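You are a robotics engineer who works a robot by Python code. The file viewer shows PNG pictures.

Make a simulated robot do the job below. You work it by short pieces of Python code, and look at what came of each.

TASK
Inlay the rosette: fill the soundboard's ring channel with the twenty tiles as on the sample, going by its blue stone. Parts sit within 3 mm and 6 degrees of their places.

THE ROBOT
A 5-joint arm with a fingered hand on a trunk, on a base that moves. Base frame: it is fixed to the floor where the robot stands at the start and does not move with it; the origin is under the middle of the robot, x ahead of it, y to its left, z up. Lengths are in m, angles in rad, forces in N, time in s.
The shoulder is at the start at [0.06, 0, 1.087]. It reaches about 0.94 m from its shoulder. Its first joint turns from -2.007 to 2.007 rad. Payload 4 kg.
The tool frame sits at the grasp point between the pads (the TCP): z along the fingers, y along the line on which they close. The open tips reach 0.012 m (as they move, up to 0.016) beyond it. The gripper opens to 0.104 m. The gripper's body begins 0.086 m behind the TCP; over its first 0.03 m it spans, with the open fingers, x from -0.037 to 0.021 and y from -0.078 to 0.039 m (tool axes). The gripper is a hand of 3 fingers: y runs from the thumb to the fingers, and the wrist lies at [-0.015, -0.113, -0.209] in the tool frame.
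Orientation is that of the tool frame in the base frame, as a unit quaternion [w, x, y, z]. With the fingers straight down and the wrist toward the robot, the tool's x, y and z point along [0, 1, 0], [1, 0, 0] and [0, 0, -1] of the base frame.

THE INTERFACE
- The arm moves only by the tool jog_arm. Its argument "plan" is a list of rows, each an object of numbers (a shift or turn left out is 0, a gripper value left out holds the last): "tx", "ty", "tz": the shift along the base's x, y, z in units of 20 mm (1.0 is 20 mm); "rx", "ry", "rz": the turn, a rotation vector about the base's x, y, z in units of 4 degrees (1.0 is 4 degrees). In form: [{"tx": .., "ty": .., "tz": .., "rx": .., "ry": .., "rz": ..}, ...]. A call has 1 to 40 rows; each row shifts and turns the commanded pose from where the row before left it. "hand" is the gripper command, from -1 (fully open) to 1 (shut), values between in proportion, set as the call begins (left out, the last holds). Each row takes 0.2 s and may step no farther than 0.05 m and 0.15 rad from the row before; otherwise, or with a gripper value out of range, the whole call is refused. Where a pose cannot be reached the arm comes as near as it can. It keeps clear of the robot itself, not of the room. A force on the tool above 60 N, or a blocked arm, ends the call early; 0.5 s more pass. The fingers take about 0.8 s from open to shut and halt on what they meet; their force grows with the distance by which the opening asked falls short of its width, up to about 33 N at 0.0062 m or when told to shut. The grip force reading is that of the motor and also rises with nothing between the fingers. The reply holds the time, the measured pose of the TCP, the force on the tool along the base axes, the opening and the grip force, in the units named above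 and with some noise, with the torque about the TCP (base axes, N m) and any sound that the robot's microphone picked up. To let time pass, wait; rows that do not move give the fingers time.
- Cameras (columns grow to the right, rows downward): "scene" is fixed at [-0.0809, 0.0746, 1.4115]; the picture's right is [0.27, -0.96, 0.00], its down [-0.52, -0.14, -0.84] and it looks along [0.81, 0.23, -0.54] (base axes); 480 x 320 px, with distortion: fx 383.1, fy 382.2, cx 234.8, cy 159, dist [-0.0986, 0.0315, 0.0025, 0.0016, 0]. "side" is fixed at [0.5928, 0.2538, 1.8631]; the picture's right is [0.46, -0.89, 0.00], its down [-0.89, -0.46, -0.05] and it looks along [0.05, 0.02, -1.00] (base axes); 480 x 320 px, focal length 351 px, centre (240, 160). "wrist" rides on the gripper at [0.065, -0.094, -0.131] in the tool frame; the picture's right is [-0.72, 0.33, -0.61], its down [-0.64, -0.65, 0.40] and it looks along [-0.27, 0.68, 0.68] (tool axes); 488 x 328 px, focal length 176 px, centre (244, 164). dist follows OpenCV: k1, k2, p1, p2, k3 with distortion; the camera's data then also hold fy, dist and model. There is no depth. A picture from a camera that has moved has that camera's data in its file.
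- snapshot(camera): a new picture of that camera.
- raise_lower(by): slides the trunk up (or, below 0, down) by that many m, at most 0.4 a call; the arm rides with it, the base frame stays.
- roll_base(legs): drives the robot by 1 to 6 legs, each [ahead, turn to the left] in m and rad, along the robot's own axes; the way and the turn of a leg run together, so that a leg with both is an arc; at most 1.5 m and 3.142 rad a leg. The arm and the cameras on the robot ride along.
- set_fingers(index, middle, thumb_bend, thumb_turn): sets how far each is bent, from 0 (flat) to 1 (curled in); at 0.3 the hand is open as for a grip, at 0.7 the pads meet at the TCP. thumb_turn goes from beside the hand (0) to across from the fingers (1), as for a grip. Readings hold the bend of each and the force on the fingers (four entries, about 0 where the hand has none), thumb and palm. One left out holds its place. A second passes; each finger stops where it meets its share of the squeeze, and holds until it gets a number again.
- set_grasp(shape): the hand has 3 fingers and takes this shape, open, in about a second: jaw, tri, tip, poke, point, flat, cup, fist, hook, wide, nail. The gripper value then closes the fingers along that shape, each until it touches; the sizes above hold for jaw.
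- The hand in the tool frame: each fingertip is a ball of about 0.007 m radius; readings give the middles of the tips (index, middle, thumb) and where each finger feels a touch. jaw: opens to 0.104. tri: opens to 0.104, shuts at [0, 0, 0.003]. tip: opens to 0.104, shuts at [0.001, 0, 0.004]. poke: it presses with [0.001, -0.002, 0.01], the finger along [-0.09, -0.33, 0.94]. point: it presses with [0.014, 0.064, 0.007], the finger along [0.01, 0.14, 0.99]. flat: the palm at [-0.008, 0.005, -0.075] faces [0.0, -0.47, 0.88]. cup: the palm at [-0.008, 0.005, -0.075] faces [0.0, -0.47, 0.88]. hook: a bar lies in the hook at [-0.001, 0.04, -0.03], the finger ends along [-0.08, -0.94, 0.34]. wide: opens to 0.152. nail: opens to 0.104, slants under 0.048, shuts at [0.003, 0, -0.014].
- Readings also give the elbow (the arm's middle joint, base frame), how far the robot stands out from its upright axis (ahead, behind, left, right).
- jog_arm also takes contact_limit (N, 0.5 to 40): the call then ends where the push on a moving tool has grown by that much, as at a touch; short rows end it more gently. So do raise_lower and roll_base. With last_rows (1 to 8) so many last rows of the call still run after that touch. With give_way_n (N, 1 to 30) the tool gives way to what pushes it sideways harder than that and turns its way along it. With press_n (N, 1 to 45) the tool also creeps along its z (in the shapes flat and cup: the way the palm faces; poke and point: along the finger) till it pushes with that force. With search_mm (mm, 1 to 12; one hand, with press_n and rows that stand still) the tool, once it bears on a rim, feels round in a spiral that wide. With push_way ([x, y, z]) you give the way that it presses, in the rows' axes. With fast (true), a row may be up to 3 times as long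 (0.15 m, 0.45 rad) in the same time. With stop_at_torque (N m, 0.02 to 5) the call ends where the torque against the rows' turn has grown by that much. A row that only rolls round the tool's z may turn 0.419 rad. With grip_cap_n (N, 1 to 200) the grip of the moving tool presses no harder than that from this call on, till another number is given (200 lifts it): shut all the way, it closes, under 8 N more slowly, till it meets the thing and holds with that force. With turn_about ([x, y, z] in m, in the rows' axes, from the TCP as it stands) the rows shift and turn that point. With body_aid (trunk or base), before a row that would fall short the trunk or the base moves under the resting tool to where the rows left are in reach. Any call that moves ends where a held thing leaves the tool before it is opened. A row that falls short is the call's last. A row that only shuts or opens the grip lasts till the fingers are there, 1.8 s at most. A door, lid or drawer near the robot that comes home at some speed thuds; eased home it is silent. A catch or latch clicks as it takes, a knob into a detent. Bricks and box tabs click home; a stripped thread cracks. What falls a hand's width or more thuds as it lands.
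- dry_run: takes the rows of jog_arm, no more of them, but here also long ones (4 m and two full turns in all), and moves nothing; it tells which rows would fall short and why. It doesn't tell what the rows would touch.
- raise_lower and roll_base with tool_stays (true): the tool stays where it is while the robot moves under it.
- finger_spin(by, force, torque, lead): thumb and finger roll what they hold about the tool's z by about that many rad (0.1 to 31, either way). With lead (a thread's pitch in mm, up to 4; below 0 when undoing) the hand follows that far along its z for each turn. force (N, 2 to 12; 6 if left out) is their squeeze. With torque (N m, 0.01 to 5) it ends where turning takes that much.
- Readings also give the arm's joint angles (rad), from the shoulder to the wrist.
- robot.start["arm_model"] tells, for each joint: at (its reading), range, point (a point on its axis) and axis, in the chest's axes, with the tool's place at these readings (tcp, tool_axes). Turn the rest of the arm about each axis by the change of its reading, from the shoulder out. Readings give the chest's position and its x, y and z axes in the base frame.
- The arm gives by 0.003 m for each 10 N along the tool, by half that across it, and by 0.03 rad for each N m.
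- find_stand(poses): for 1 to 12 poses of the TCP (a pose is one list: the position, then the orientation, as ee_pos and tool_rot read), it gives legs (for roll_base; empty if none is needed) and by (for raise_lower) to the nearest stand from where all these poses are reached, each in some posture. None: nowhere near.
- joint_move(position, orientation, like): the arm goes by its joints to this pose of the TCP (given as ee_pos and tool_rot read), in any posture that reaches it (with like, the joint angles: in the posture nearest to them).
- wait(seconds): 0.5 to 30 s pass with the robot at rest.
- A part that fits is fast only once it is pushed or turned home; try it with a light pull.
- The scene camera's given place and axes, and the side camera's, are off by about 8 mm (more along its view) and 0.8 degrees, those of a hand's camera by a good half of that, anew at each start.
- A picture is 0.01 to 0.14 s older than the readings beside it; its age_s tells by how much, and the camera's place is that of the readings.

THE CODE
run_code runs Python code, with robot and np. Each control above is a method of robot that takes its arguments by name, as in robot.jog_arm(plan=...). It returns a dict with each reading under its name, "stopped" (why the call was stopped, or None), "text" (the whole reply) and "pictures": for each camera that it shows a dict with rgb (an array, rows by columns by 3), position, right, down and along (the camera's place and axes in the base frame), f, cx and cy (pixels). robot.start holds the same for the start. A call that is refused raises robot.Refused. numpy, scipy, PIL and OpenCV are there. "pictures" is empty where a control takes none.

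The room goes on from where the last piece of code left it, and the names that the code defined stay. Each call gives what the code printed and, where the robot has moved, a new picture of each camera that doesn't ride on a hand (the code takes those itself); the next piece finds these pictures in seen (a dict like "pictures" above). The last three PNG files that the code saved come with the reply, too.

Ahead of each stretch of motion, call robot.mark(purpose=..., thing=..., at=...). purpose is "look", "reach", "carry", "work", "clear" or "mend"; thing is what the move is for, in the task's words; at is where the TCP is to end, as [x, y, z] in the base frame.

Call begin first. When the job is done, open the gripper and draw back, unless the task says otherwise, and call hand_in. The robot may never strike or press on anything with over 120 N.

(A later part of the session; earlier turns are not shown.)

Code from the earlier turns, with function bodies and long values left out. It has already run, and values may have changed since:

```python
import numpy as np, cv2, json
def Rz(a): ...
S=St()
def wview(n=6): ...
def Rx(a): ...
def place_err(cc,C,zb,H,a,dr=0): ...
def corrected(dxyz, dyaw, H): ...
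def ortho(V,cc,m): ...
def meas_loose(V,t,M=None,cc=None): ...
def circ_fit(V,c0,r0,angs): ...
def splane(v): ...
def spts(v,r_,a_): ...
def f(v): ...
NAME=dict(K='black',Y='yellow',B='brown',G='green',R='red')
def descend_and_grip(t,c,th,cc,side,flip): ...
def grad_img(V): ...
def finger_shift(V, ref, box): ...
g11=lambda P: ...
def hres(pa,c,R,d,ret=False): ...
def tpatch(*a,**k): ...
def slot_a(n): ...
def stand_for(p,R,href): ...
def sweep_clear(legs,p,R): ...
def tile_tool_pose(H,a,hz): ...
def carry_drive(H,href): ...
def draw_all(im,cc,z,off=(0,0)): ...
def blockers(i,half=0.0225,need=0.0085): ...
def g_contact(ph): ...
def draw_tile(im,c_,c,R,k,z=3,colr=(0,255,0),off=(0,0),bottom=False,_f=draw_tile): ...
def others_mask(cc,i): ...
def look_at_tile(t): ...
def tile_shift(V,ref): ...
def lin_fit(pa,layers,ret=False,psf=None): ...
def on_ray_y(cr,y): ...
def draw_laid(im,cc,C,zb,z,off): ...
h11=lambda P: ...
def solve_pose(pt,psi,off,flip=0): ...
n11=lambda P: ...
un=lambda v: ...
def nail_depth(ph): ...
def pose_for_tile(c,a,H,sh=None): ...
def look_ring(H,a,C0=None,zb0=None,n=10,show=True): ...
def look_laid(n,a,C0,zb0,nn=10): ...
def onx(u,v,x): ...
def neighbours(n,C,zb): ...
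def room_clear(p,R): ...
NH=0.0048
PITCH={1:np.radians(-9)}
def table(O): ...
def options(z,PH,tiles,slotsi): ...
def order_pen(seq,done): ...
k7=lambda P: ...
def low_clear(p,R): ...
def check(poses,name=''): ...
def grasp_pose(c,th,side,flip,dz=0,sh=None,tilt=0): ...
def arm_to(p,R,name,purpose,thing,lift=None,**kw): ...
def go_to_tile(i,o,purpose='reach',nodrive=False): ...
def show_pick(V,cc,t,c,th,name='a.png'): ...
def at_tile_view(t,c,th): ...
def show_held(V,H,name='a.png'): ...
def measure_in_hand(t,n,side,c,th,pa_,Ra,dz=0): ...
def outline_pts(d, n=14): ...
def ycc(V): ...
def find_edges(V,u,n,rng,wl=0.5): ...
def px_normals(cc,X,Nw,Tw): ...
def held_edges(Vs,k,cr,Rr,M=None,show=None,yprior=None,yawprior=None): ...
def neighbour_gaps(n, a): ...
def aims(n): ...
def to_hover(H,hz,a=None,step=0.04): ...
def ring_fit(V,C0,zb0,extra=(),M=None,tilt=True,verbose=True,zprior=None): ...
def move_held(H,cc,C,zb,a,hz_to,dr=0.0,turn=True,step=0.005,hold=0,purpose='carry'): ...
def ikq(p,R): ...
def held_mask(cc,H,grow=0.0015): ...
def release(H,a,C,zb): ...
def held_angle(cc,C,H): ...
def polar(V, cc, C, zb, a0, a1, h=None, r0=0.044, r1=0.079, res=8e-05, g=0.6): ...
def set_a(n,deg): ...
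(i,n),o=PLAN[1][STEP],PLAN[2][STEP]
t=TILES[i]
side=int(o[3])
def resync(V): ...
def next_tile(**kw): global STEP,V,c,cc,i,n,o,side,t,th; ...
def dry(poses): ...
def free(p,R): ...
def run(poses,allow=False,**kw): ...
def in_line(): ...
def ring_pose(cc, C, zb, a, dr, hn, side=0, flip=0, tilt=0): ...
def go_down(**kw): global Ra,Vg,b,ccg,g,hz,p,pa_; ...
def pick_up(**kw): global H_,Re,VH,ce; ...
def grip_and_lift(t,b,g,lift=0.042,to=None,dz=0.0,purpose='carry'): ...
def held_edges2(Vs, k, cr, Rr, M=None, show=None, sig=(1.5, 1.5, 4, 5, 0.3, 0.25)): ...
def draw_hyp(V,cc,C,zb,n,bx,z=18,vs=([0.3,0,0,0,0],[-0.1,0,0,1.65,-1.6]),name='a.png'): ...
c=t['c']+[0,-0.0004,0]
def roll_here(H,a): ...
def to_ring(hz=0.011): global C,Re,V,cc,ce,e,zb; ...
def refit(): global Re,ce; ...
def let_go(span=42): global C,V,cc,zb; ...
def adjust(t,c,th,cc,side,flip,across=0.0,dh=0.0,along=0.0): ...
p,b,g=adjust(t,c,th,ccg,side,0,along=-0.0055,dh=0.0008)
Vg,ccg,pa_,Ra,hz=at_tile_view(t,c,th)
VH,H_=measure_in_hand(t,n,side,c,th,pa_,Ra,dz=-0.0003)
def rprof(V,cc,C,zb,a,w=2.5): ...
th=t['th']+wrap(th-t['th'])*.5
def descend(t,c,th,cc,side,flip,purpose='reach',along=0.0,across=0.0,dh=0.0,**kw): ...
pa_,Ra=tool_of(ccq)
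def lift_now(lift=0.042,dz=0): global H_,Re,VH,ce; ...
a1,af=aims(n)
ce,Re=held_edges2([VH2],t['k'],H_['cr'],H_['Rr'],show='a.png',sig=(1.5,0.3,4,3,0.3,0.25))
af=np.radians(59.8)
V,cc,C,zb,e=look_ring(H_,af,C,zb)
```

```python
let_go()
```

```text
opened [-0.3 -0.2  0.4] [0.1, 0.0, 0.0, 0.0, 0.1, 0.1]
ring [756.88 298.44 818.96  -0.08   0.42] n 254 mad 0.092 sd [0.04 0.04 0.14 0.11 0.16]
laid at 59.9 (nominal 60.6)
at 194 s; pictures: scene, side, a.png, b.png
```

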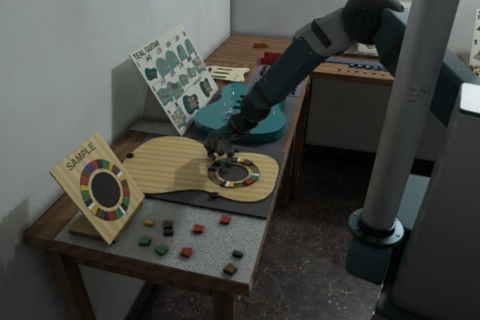

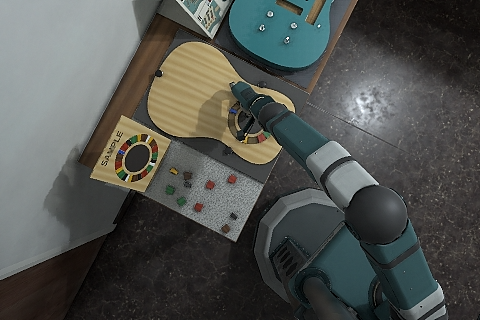

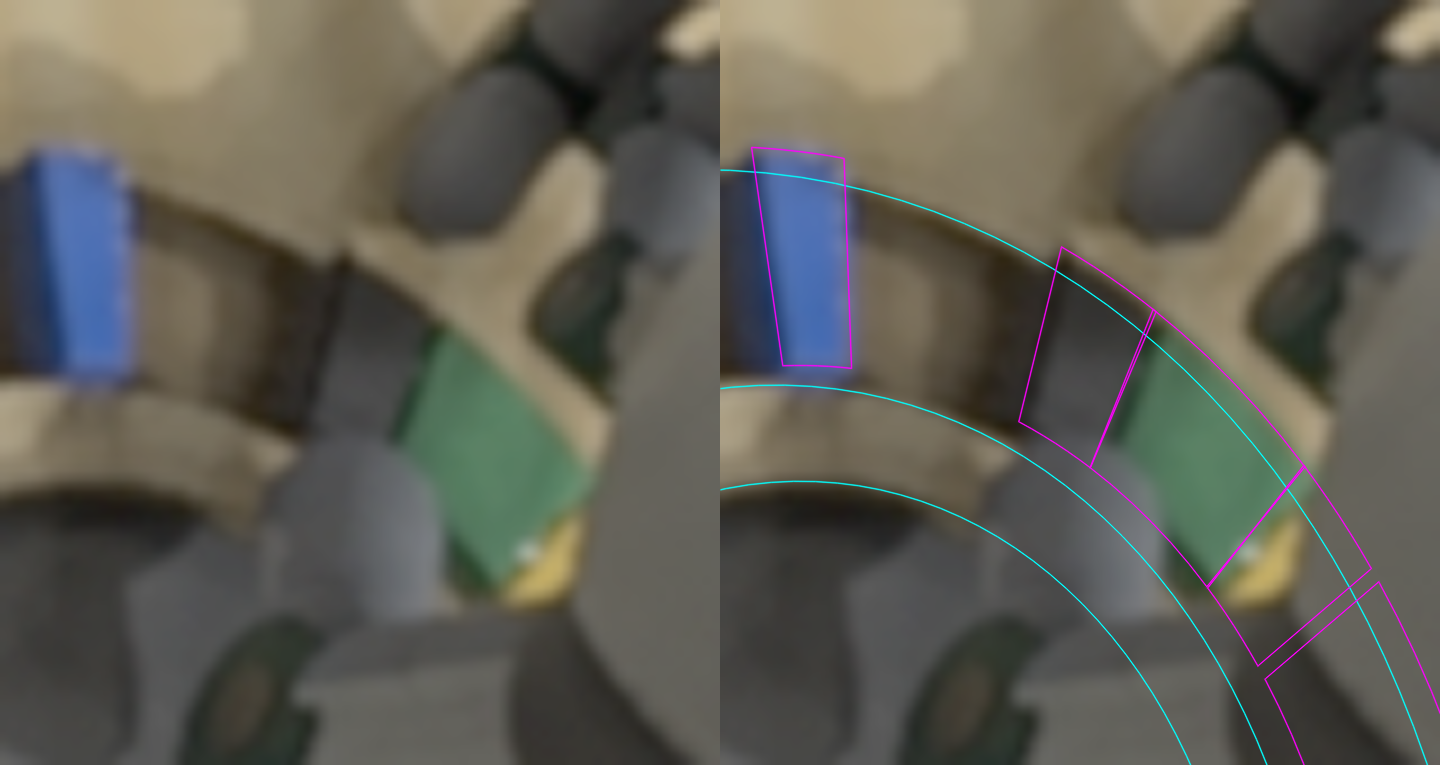

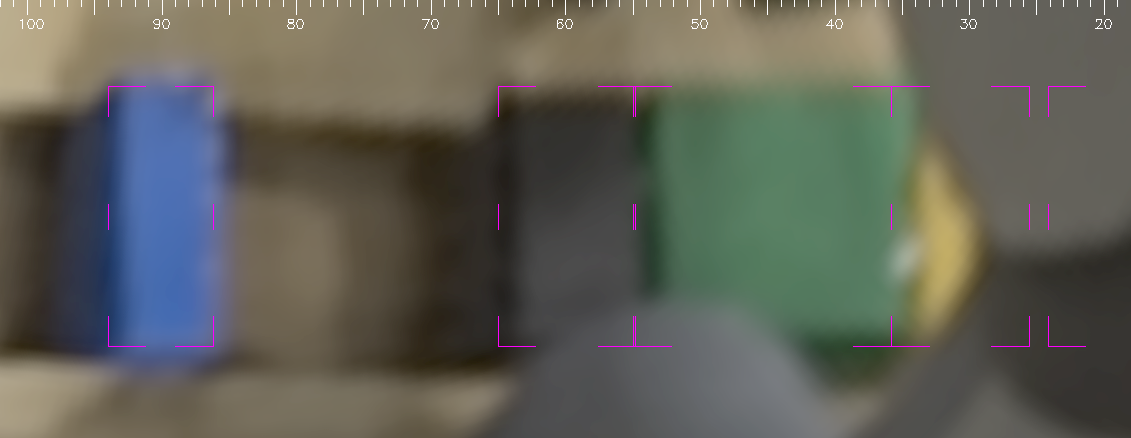

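```python
set_a(1,59.5); set_a(2,44.1); set_a(3,29.4); set_a(4,14.4)
PITCH[2]=np.radians(-2.5)
next_tile()
```

```text
tile 2 B slot 19 [11. 16. -9.] [0. 0. 0. 0. 0.] h now -12.4
legs [[0.228, 0.453]] end [ 0.6681 -0.2199] 11.4 clear 0.093 margin 0.10 cost 0.0
pre-drive pose [0.5823 0.4004 0.8429] hand clearance 0.063
reach rows 7 room 0.064 low 0.051 joint margin 0.10
drove: off by mm [-0.7  1.5] deg 0.5 stopped None
mat: shift [ 0.99 -1.43 -0.35] turn [-0.12  0.19 -0.01] ncc 0.80 n 16854
tile moved [-1.6 -0.2  0. ] -3.9 arm off [ 2.5 -4.5 -0.4]
h 11.3
at 198 s; pictures: scene, side, a.png
```

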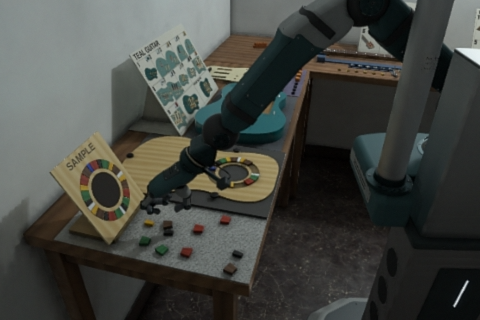

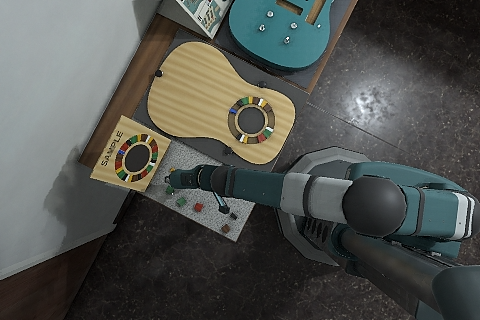

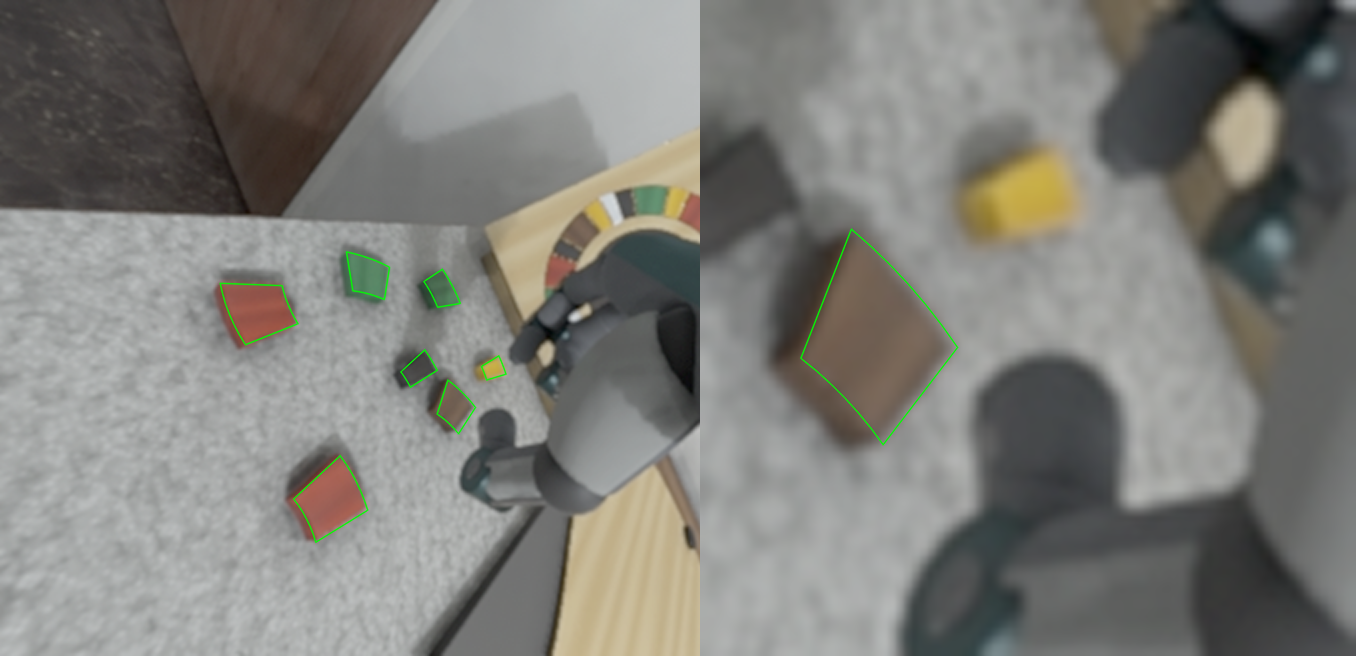

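```python
t['c'],t['th']=c.copy(),th
go_down(along=-0.001)
```

```text
down rows 4 room 0.049 low 0.015 joint margin 0.10
at tile: lean -5.7 F [ 0.6 -0.3 -0.2] [0.1, 0.1, 0.0, 0.1, 0.0, 0.1] None
mat: shift [ 2.62 -2.27 -1.18] turn [-0.07  0.12  0.01] ncc 0.69 n 13753
tile from pinch: along 0.6 across -0.2 mm, yaw 0.1; nails over mat 4.26 mm
at 199 s; pictures: scene, side, a.png
```

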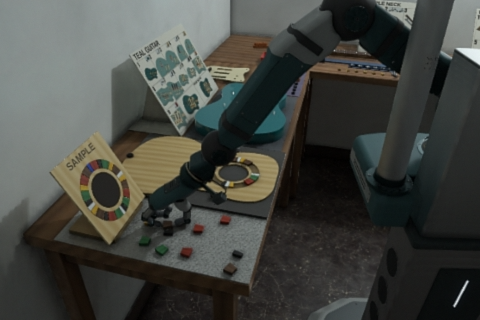

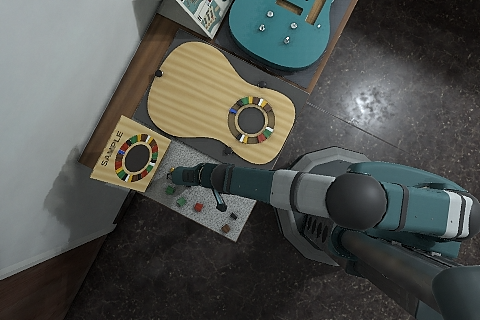

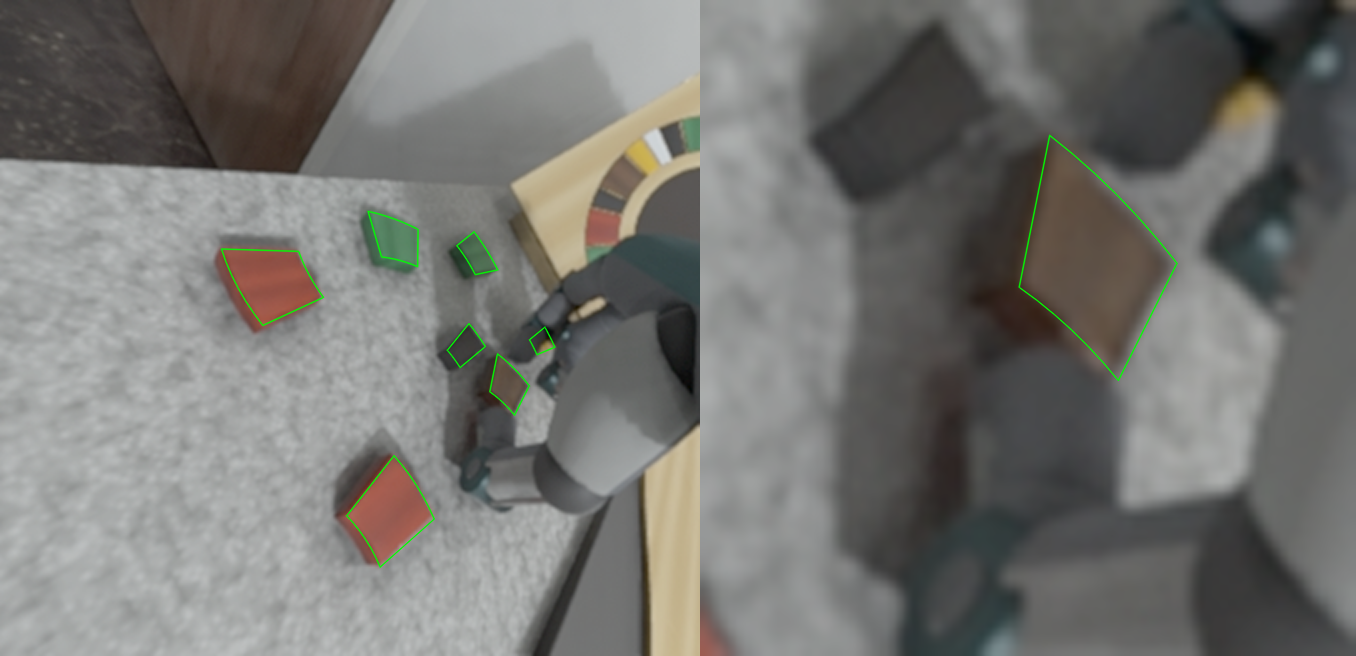

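```python
def pick_up(**kw):
    global VH,H_,ce,Re,a1,af
    dz=float(np.clip(NH-0.0001-hz,-0.002,0.0012)); dz=dz if abs(dz)>0.00035 else 0.0
    grip_and_lift(t,b,g,dz=dz,**kw)
    VH,H_=measure_in_hand(t,n,side,c,th,pa_,Ra,dz=dz*.85)
    ce,Re=held_edges2([VH],t['k'],H_['cr'],H_['Rr'],show='a.png',sig=(1.5,0.3 if t['k']=='N' else 1.2,4,3,0.3,0.25))
    a1,af=aims(n); print('aims',np.degrees([a1,af]).round(1),neighbour_gaps(n,af))
    try: roll_here(H_,af)
    except Exception as e: print('not from here')
pick_up()
```

```text
gripped: spacing 31.0 [5.4, 0.1, 0.1, 0.0, 6.1, 0.0] [[0.0029, 0.0146, -0.0123], [0.0025, -0.0164, -0.0157]] [[-0.0002, 0.0091, -0.007], None, [-0.0002, -0.012, -0.0074]] [-0.6  0.1  2.2]
lift rows 5 room 0.053 low 0.021 joint margin 0.11
lifted: spacing 31.4 [4.9, 0.0, 0.1, 0.0, 4.8, 0.1] [[0.0029, 0.0146, -0.0123], [0.0034, -0.0168, -0.0136]] [[-0.0003, 0.01, -0.0071], None, [-0.0007, -0.0125, -0.0066]]
in hand: before [-0.4  3.6 -8.1] fit [ 1.    0.81 -8.35] yaw change -1.8 sd [0.16 0.1  0.14] yaw to pinch -1.7
edges2: n 29 c [ 0.8   0.71 -8.33] yaw -1.2 roll -2.8 grow -0.31 px sd [0.41 0.28 1.1  1.88 0.39 0.11] rms 0.09
aims [-254.5 -255.9] [None, np.float64(0.5500000000000131)]
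from here: roll -9.4 deg, margin 0.46 [-1.33  0.71  1.98 -0.28 -0.4 ]
at 202 s; pictures: scene, side, b.png, a.png
```

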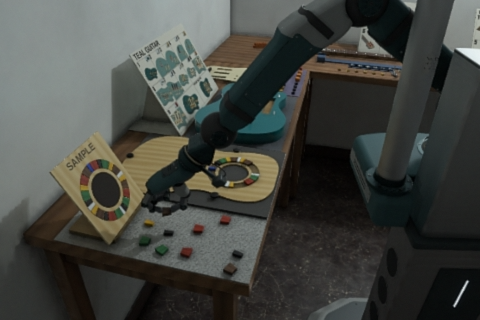

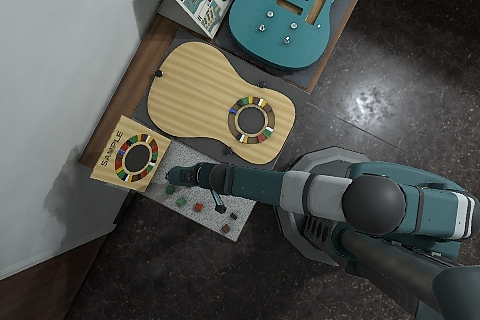

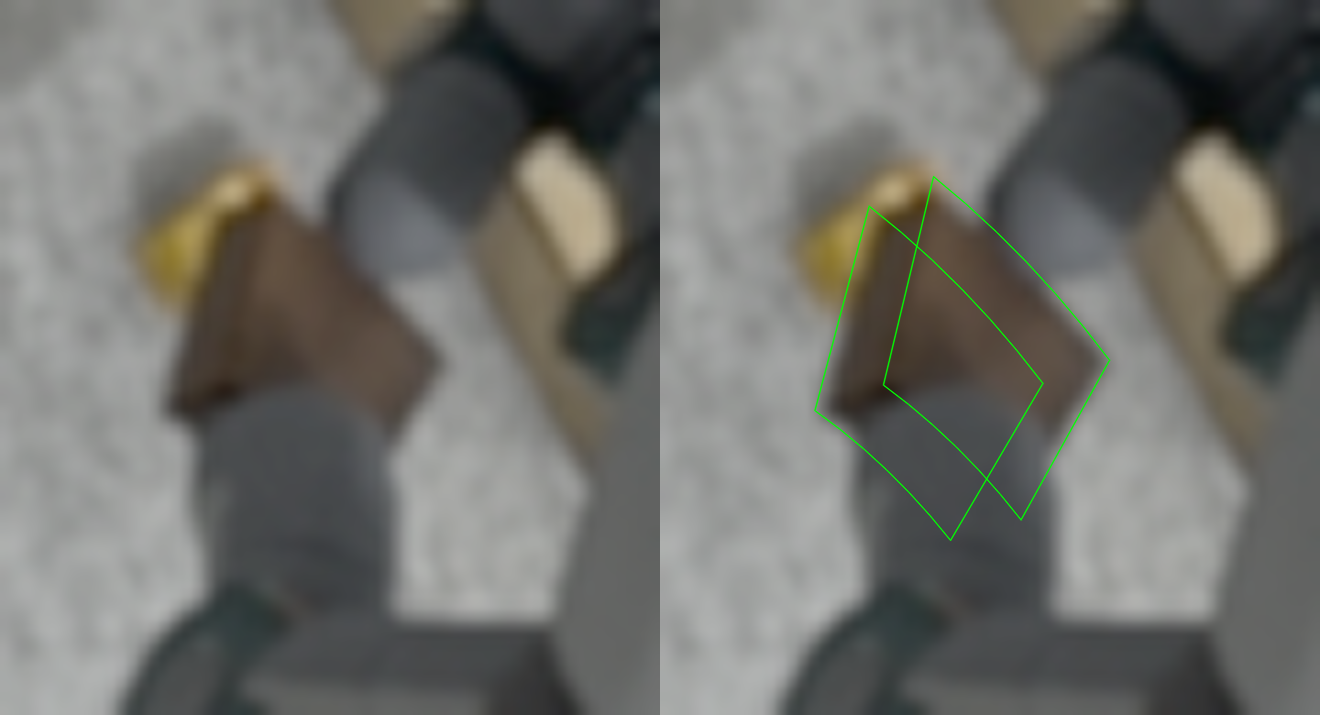

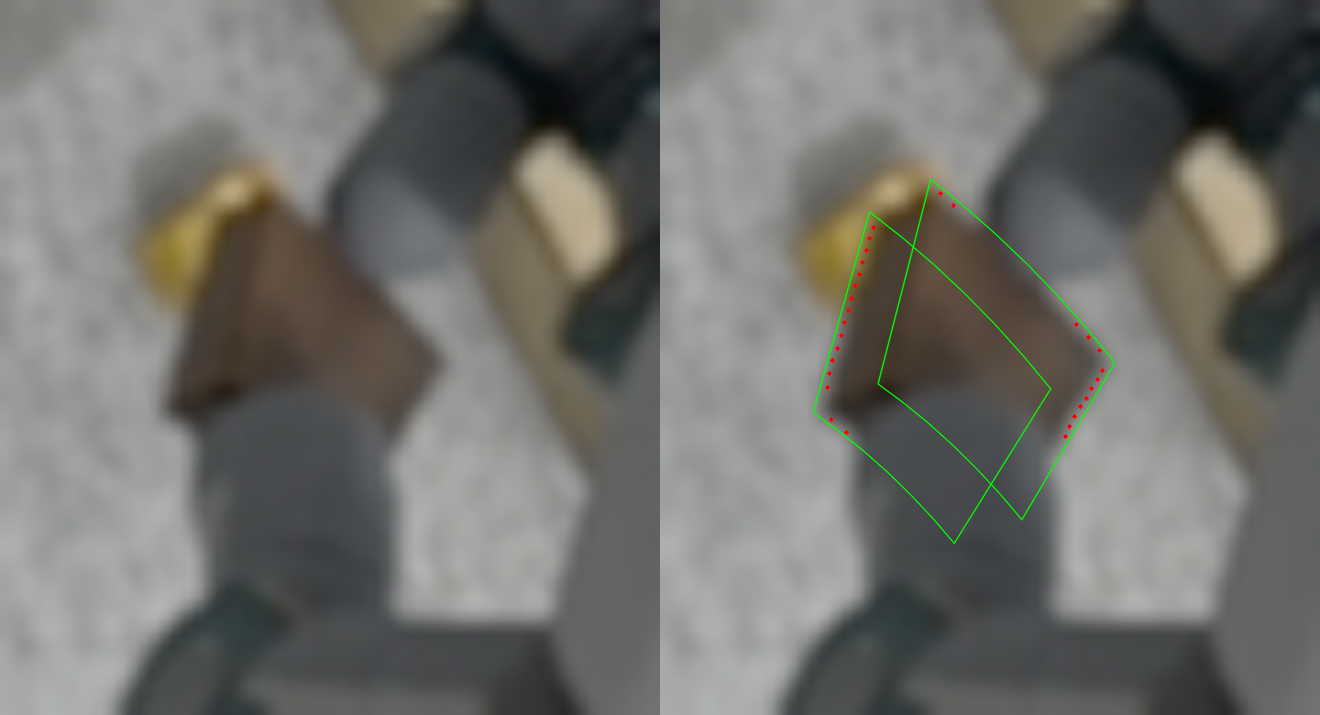

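```python
H_['cr']=(H_['cr']+ce)/2; H_['Rr']=H_['Rr']@Rz(np.radians(-0.5)); resync(VH)
carry_drive(H_,np.degrees(o[1])); VH2=wview(6); resync(VH2)
to_ring(0.012)
```

```text
legs [[0.122, 0.209]] end [ 0.783  -0.1812] 23.9 clear 0.137 margin 0.45 cost 0.0
h 23.94847125977215 hand clearance 0.0710506278988902
drove: off by mm [-3.  -1.4] deg -0.15 stopped None
[5.6, 0.0, 0.1, 0.0, 5.5, 0.1] [[0.0029, 0.0146, -0.0123], [-0.0091, -0.0033, -0.0564], [0.0029, -0.0173, -0.0148]]
tile roll -1.2 deg
carry rows 7 room 0.081 low 0.039 joint margin 0.14
[5.4, 0.0, 0.1, 0.0, 5.4, 0.0] [[0.0029, 0.0146, -0.0123], [0.0021, -0.0168, -0.0151]] [[-0.0015, 0.01, -0.0078], None, [-0.0005, -0.011, -0.0066]]
ring [755.49 299.2  818.28   0.05   0.1 ] n 258 mad 0.098 sd [0.04 0.04 0.09 0.11 0.09]
tile off: radial -3.41 tang 1.97 mm, yaw 0.0 deg, bottom over board 13.68 mm, tilt [ 0.2 -1.1]
edges2: n 22 c [ 0.58  0.58 -8.31] yaw 1.5 roll -5.0 grow -0.30 px sd [0.43 0.31 1.51 2.26 0.39 0.13] rms 0.11
at 206 s; pictures: scene, side, a.png, b.png
```

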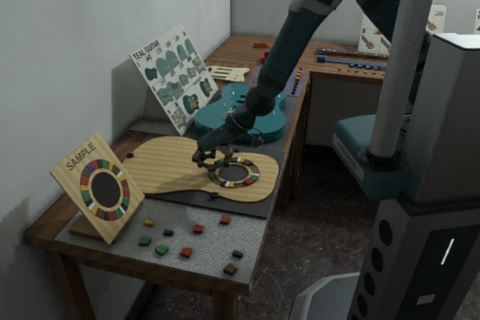

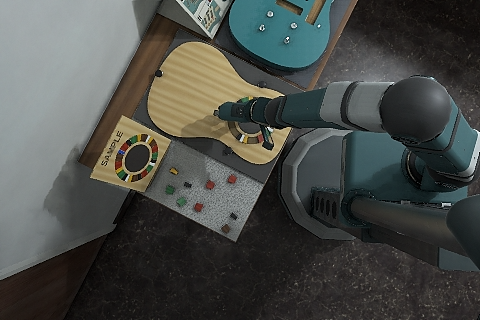

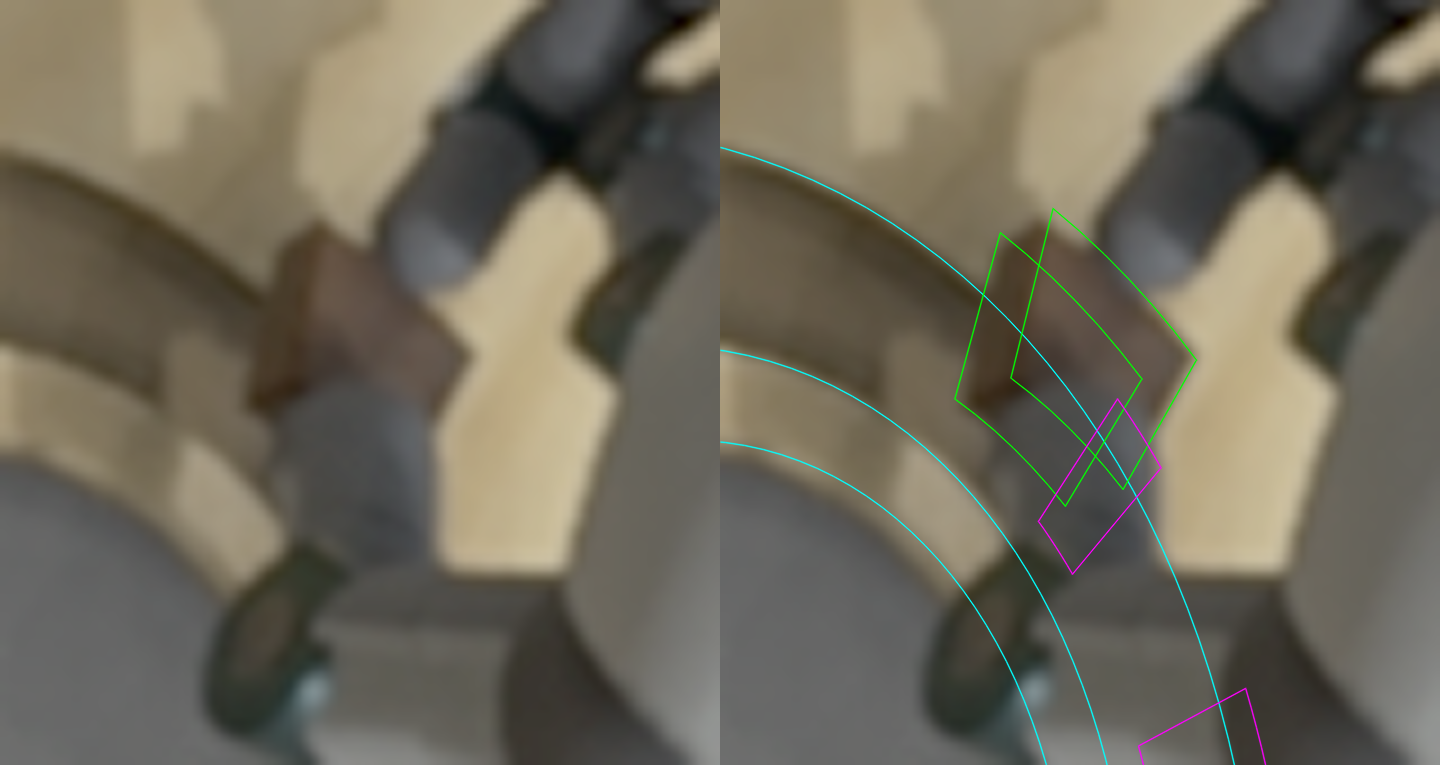

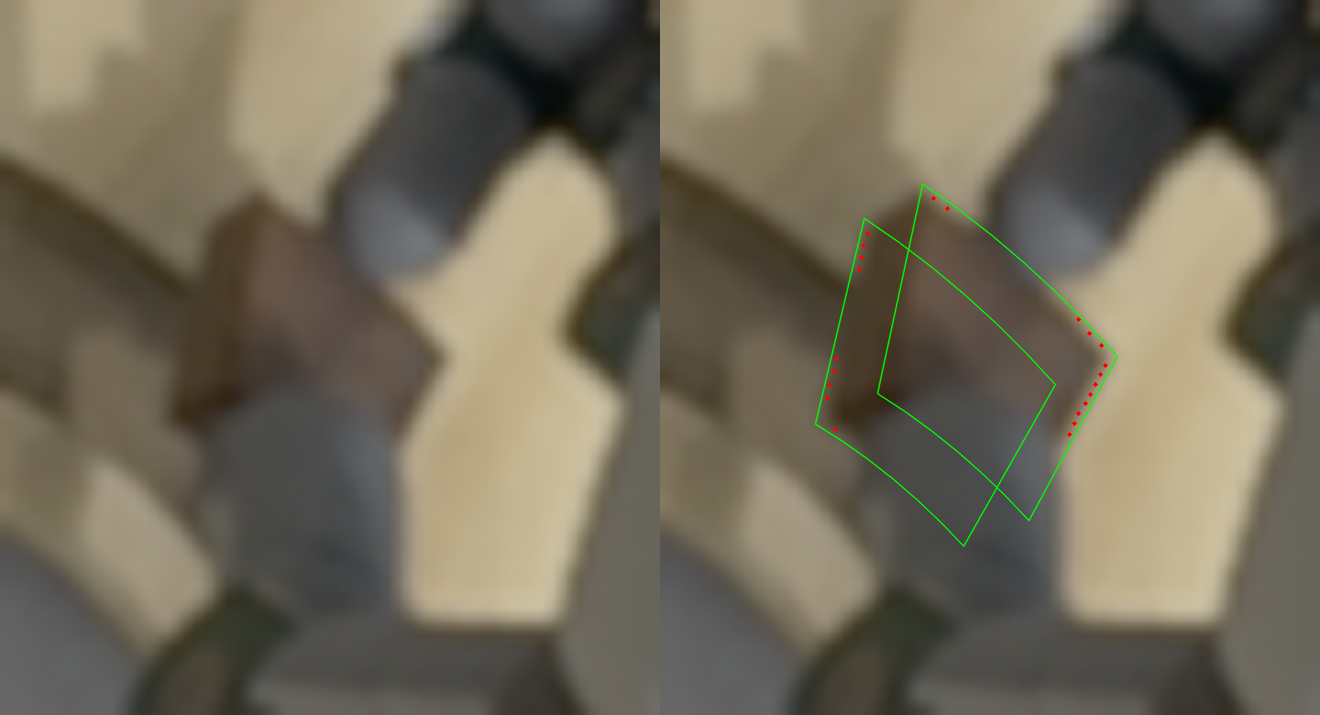

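```python
H_['cr'],H_['Rr']=ce+[0,0.0002,0],Re@Rx(np.radians(3))
move_held(H_,cc,C,zb,a1,0.0017); V,cc,C,zb,e=look_ring(H_,af,C,zb); refit()
```

```text
tile off: radial -3.38 tang 1.65 mm, yaw 1.5 deg, bottom over board 13.69 mm, tilt [ 0.2 -3.1]
moved 4 rows; F [-0.1 -0.5  2.2] [7.3, 0.0, 0.1, 0.0, 7.3, 0.0] [[0.0029, 0.0146, -0.0123], [0.0026, -0.017, -0.0152]] [[-0.0004, 0.0105, -0.0093], None, [0.0002, -0.0109, -0.0085]]
ring [755.32 300.32 819.2   -0.1    0.11] n 239 mad 0.106 sd [0.03 0.06 0.11 0.13 0.09]
tile off: radial 1.07 tang -0.67 mm, yaw 1.2 deg, bottom over board 0.53 mm, tilt [ 0.1 -2.1]
edges2: n 13 c [ 1.41  0.3  -8.37] yaw 1.4 roll -1.6 grow 0.21 px sd [0.75 0.85 2.4  3.79 0.39 0.66] rms 0.21
at 207 s; pictures: scene, side, a.png, b.png
```

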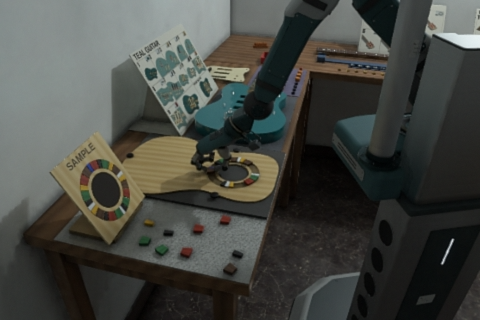

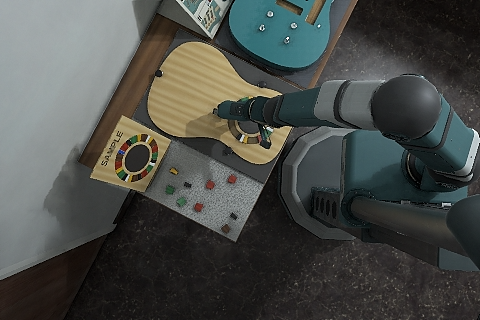

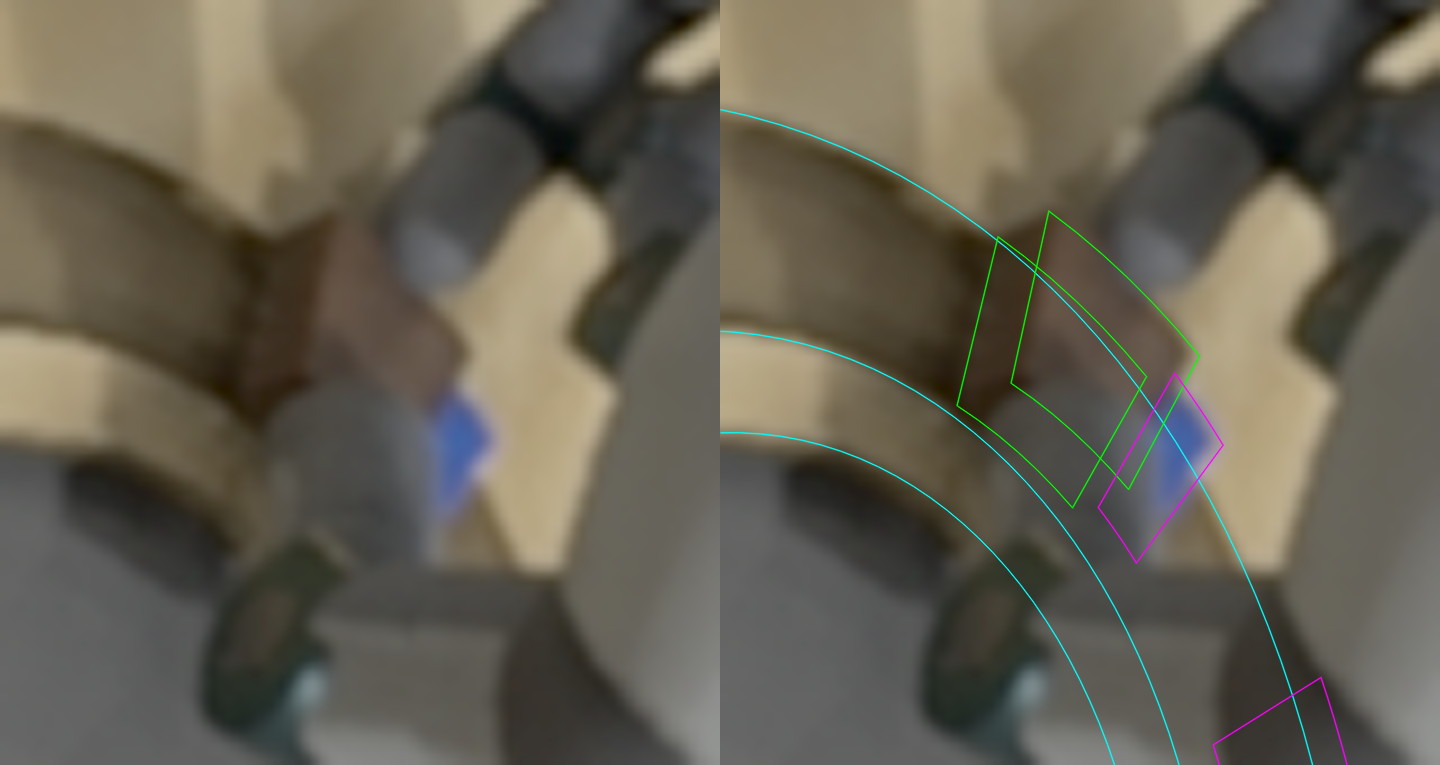

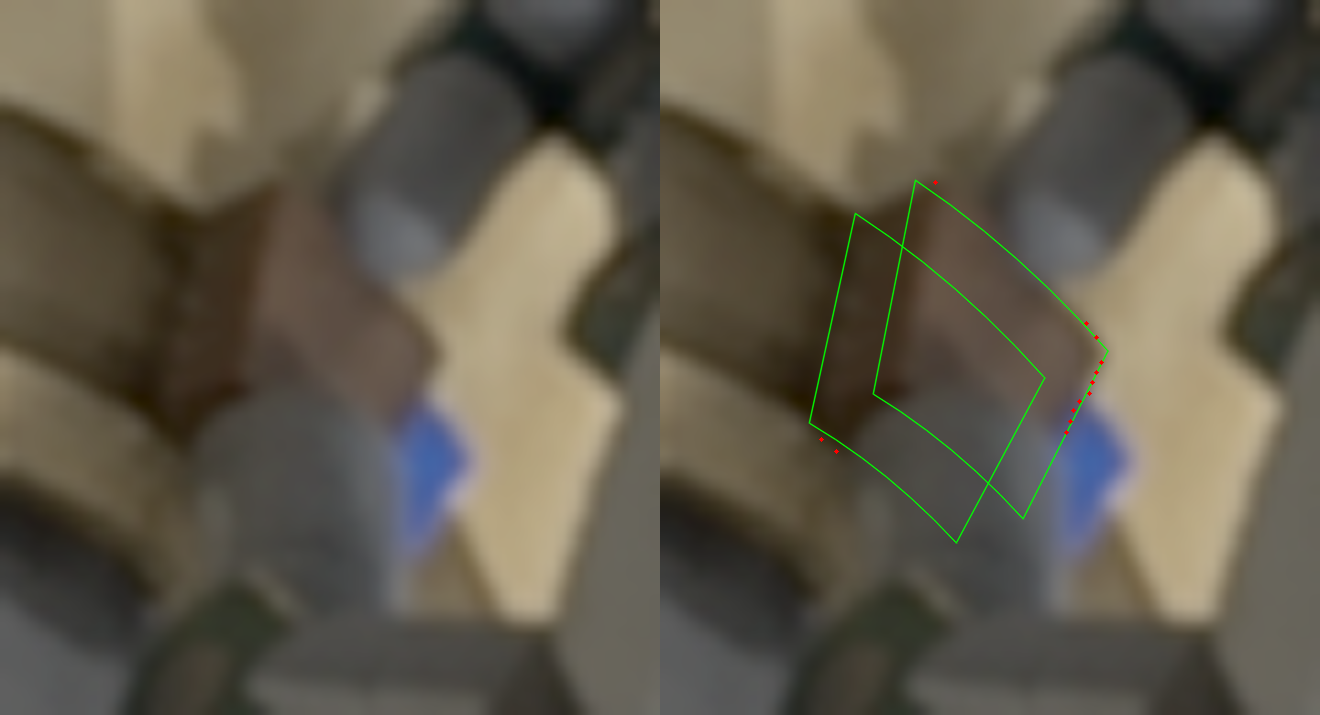

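```python
def slide_in(H,cc,C,zb,a,hz_to,dr=0.0,up=0.0004,turn=True):
    d,hz,dy=place_err(cc,C,zb,H,a,dr); p,R,b,g,e=corrected(np.r_[-d,hz_to-hz],-dy if turn else 0,H); dz=S.cp[2]-p[2]
    robot.mark(purpose='carry',thing=NAME[H['col']]+' tile',at=p.tolist())
    r=run([(p+[0,0,dz+up],R),(p+[0,0,dz*.7],R),(p+[0,0,dz*.3],R),(p,R)]); print('F',S.F,r['finger forces'],r['fingertips'][::2],r.get('touch')); return r
H_['Rr']=H_['Rr']@Rx(np.radians(3))
slide_in(H_,cc,C,zb,af,-0.0015,dr=-0.0002); V,cc,C,zb,e=look_ring(H_,af,C,zb)
```

```text
tile off: radial 1.27 tang -0.67 mm, yaw 1.2 deg, bottom over board 0.53 mm, tilt [0.1 0.9]
F [ 1.1 -2.1  3.3] [7.0, 0.1, 0.1, 0.0, 7.8, 0.1] [[0.0029, 0.0146, -0.0123], [0.0016, -0.0168, -0.014]] [[-0.0006, 0.0088, -0.0093], None, [0.0005, -0.0125, -0.008]]
ring [754.85 301.12 819.1   -0.02   0.13] n 232 mad 0.097 sd [0.03 0.07 0.1  0.11 0.09]
tile off: radial 0.44 tang 0.12 mm, yaw 0.1 deg, bottom over board -1.96 mm, tilt [0.2 1.9]
at 208 s; pictures: scene, side, a.png
```

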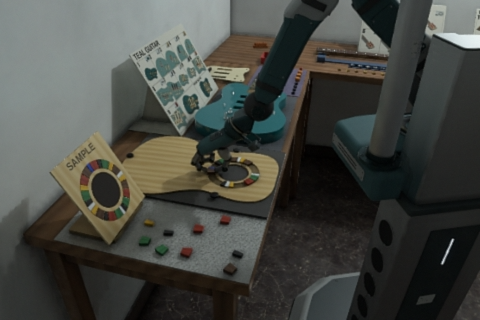

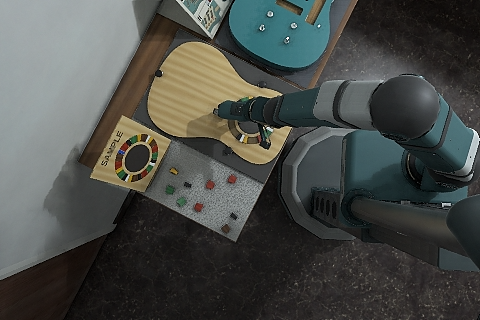

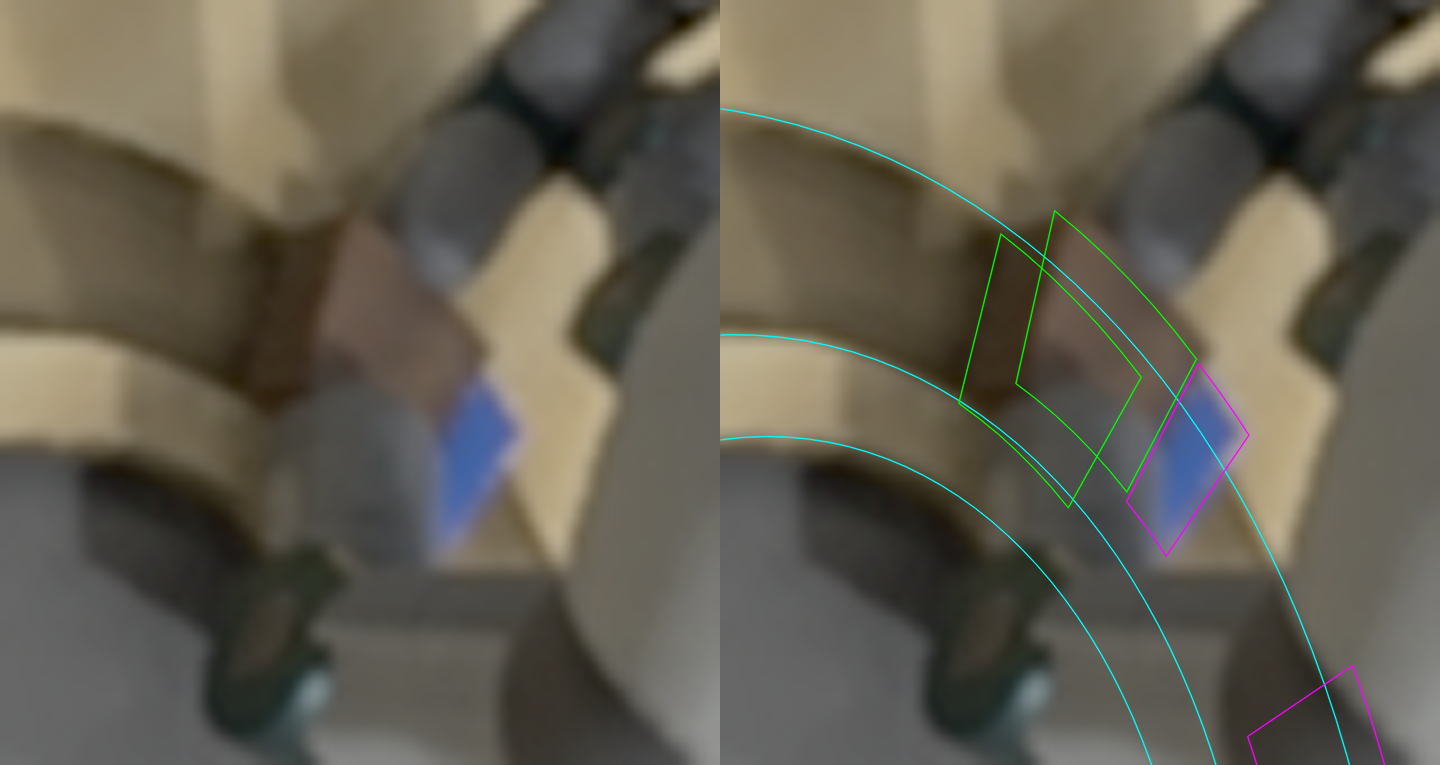

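```python
def shift_held(H,a,dr=0.0,dt=0.0,dz=0.0):
    u=np.array([np.cos(a),np.sin(a),0]); p,R,b,g,e=corrected(u*dr+np.array([-u[1],u[0],0])*dt+[0,0,dz],0,H)
    robot.mark(purpose='carry',thing=NAME[H['col']]+' tile',at=p.tolist())
    r=run([(p,R)]); print('F',S.F,r['finger forces'],r['fingertips'][::2],r.get('touch')); return r
shift_held(H_,af,dr=-0.0014); V,cc,C,zb,e=look_ring(H_,af,C,zb)
```

```text
F [0.3 1.2 0.9] [6.5, 0.0, 0.0, 0.0, 5.5, 0.0] [[0.0029, 0.0146, -0.0123], [0.0019, -0.0168, -0.0147]] [[-0.0001, 0.0098, -0.0089], None, [0.0009, -0.0108, -0.0082]]
ring [755.2  299.9  818.1   -0.06   0.05] n 231 mad 0.097 sd [0.03 0.06 0.1  0.12 0.09]
tile off: radial -1.27 tang 0.49 mm, yaw 0.1 deg, bottom over board -2.89 mm, tilt [0.2 1.8]
at 209 s; pictures: scene, side, a.png
```

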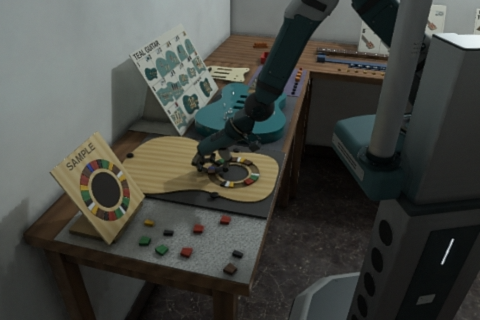

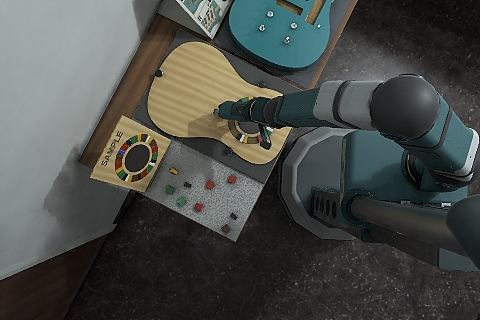

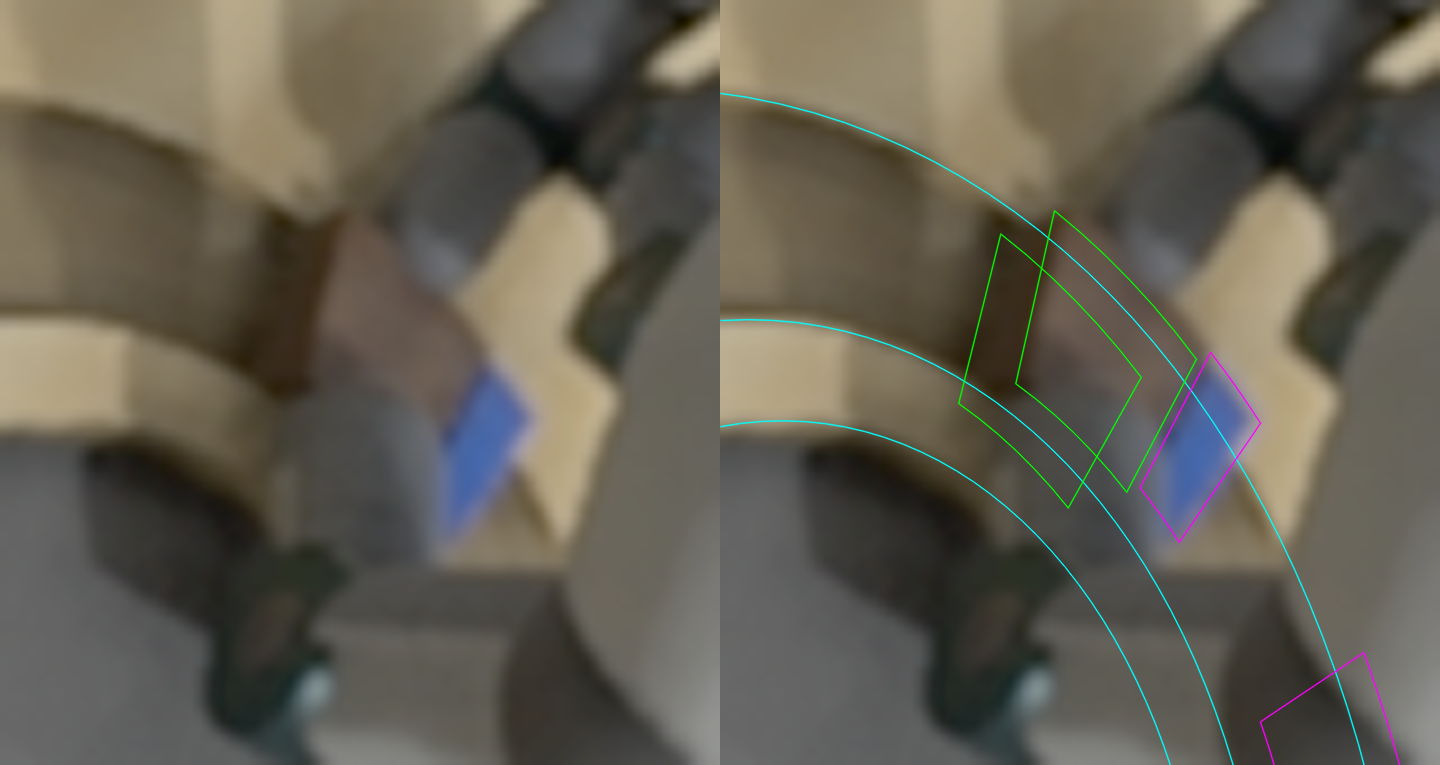

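```python
let_go()
```

```text
opened [-0.1 -0.4 -0.6] [0.0, 0.0, 0.0, 0.2, 0.1, 0.0]
ring [755.15 299.85 818.15  -0.09   0.01] n 234 mad 0.115 sd [0.03 0.07 0.11 0.12 0.08]
laid at -255.5 (nominal -255.9)
at 210 s; pictures: scene, side, a.png, b.png
```

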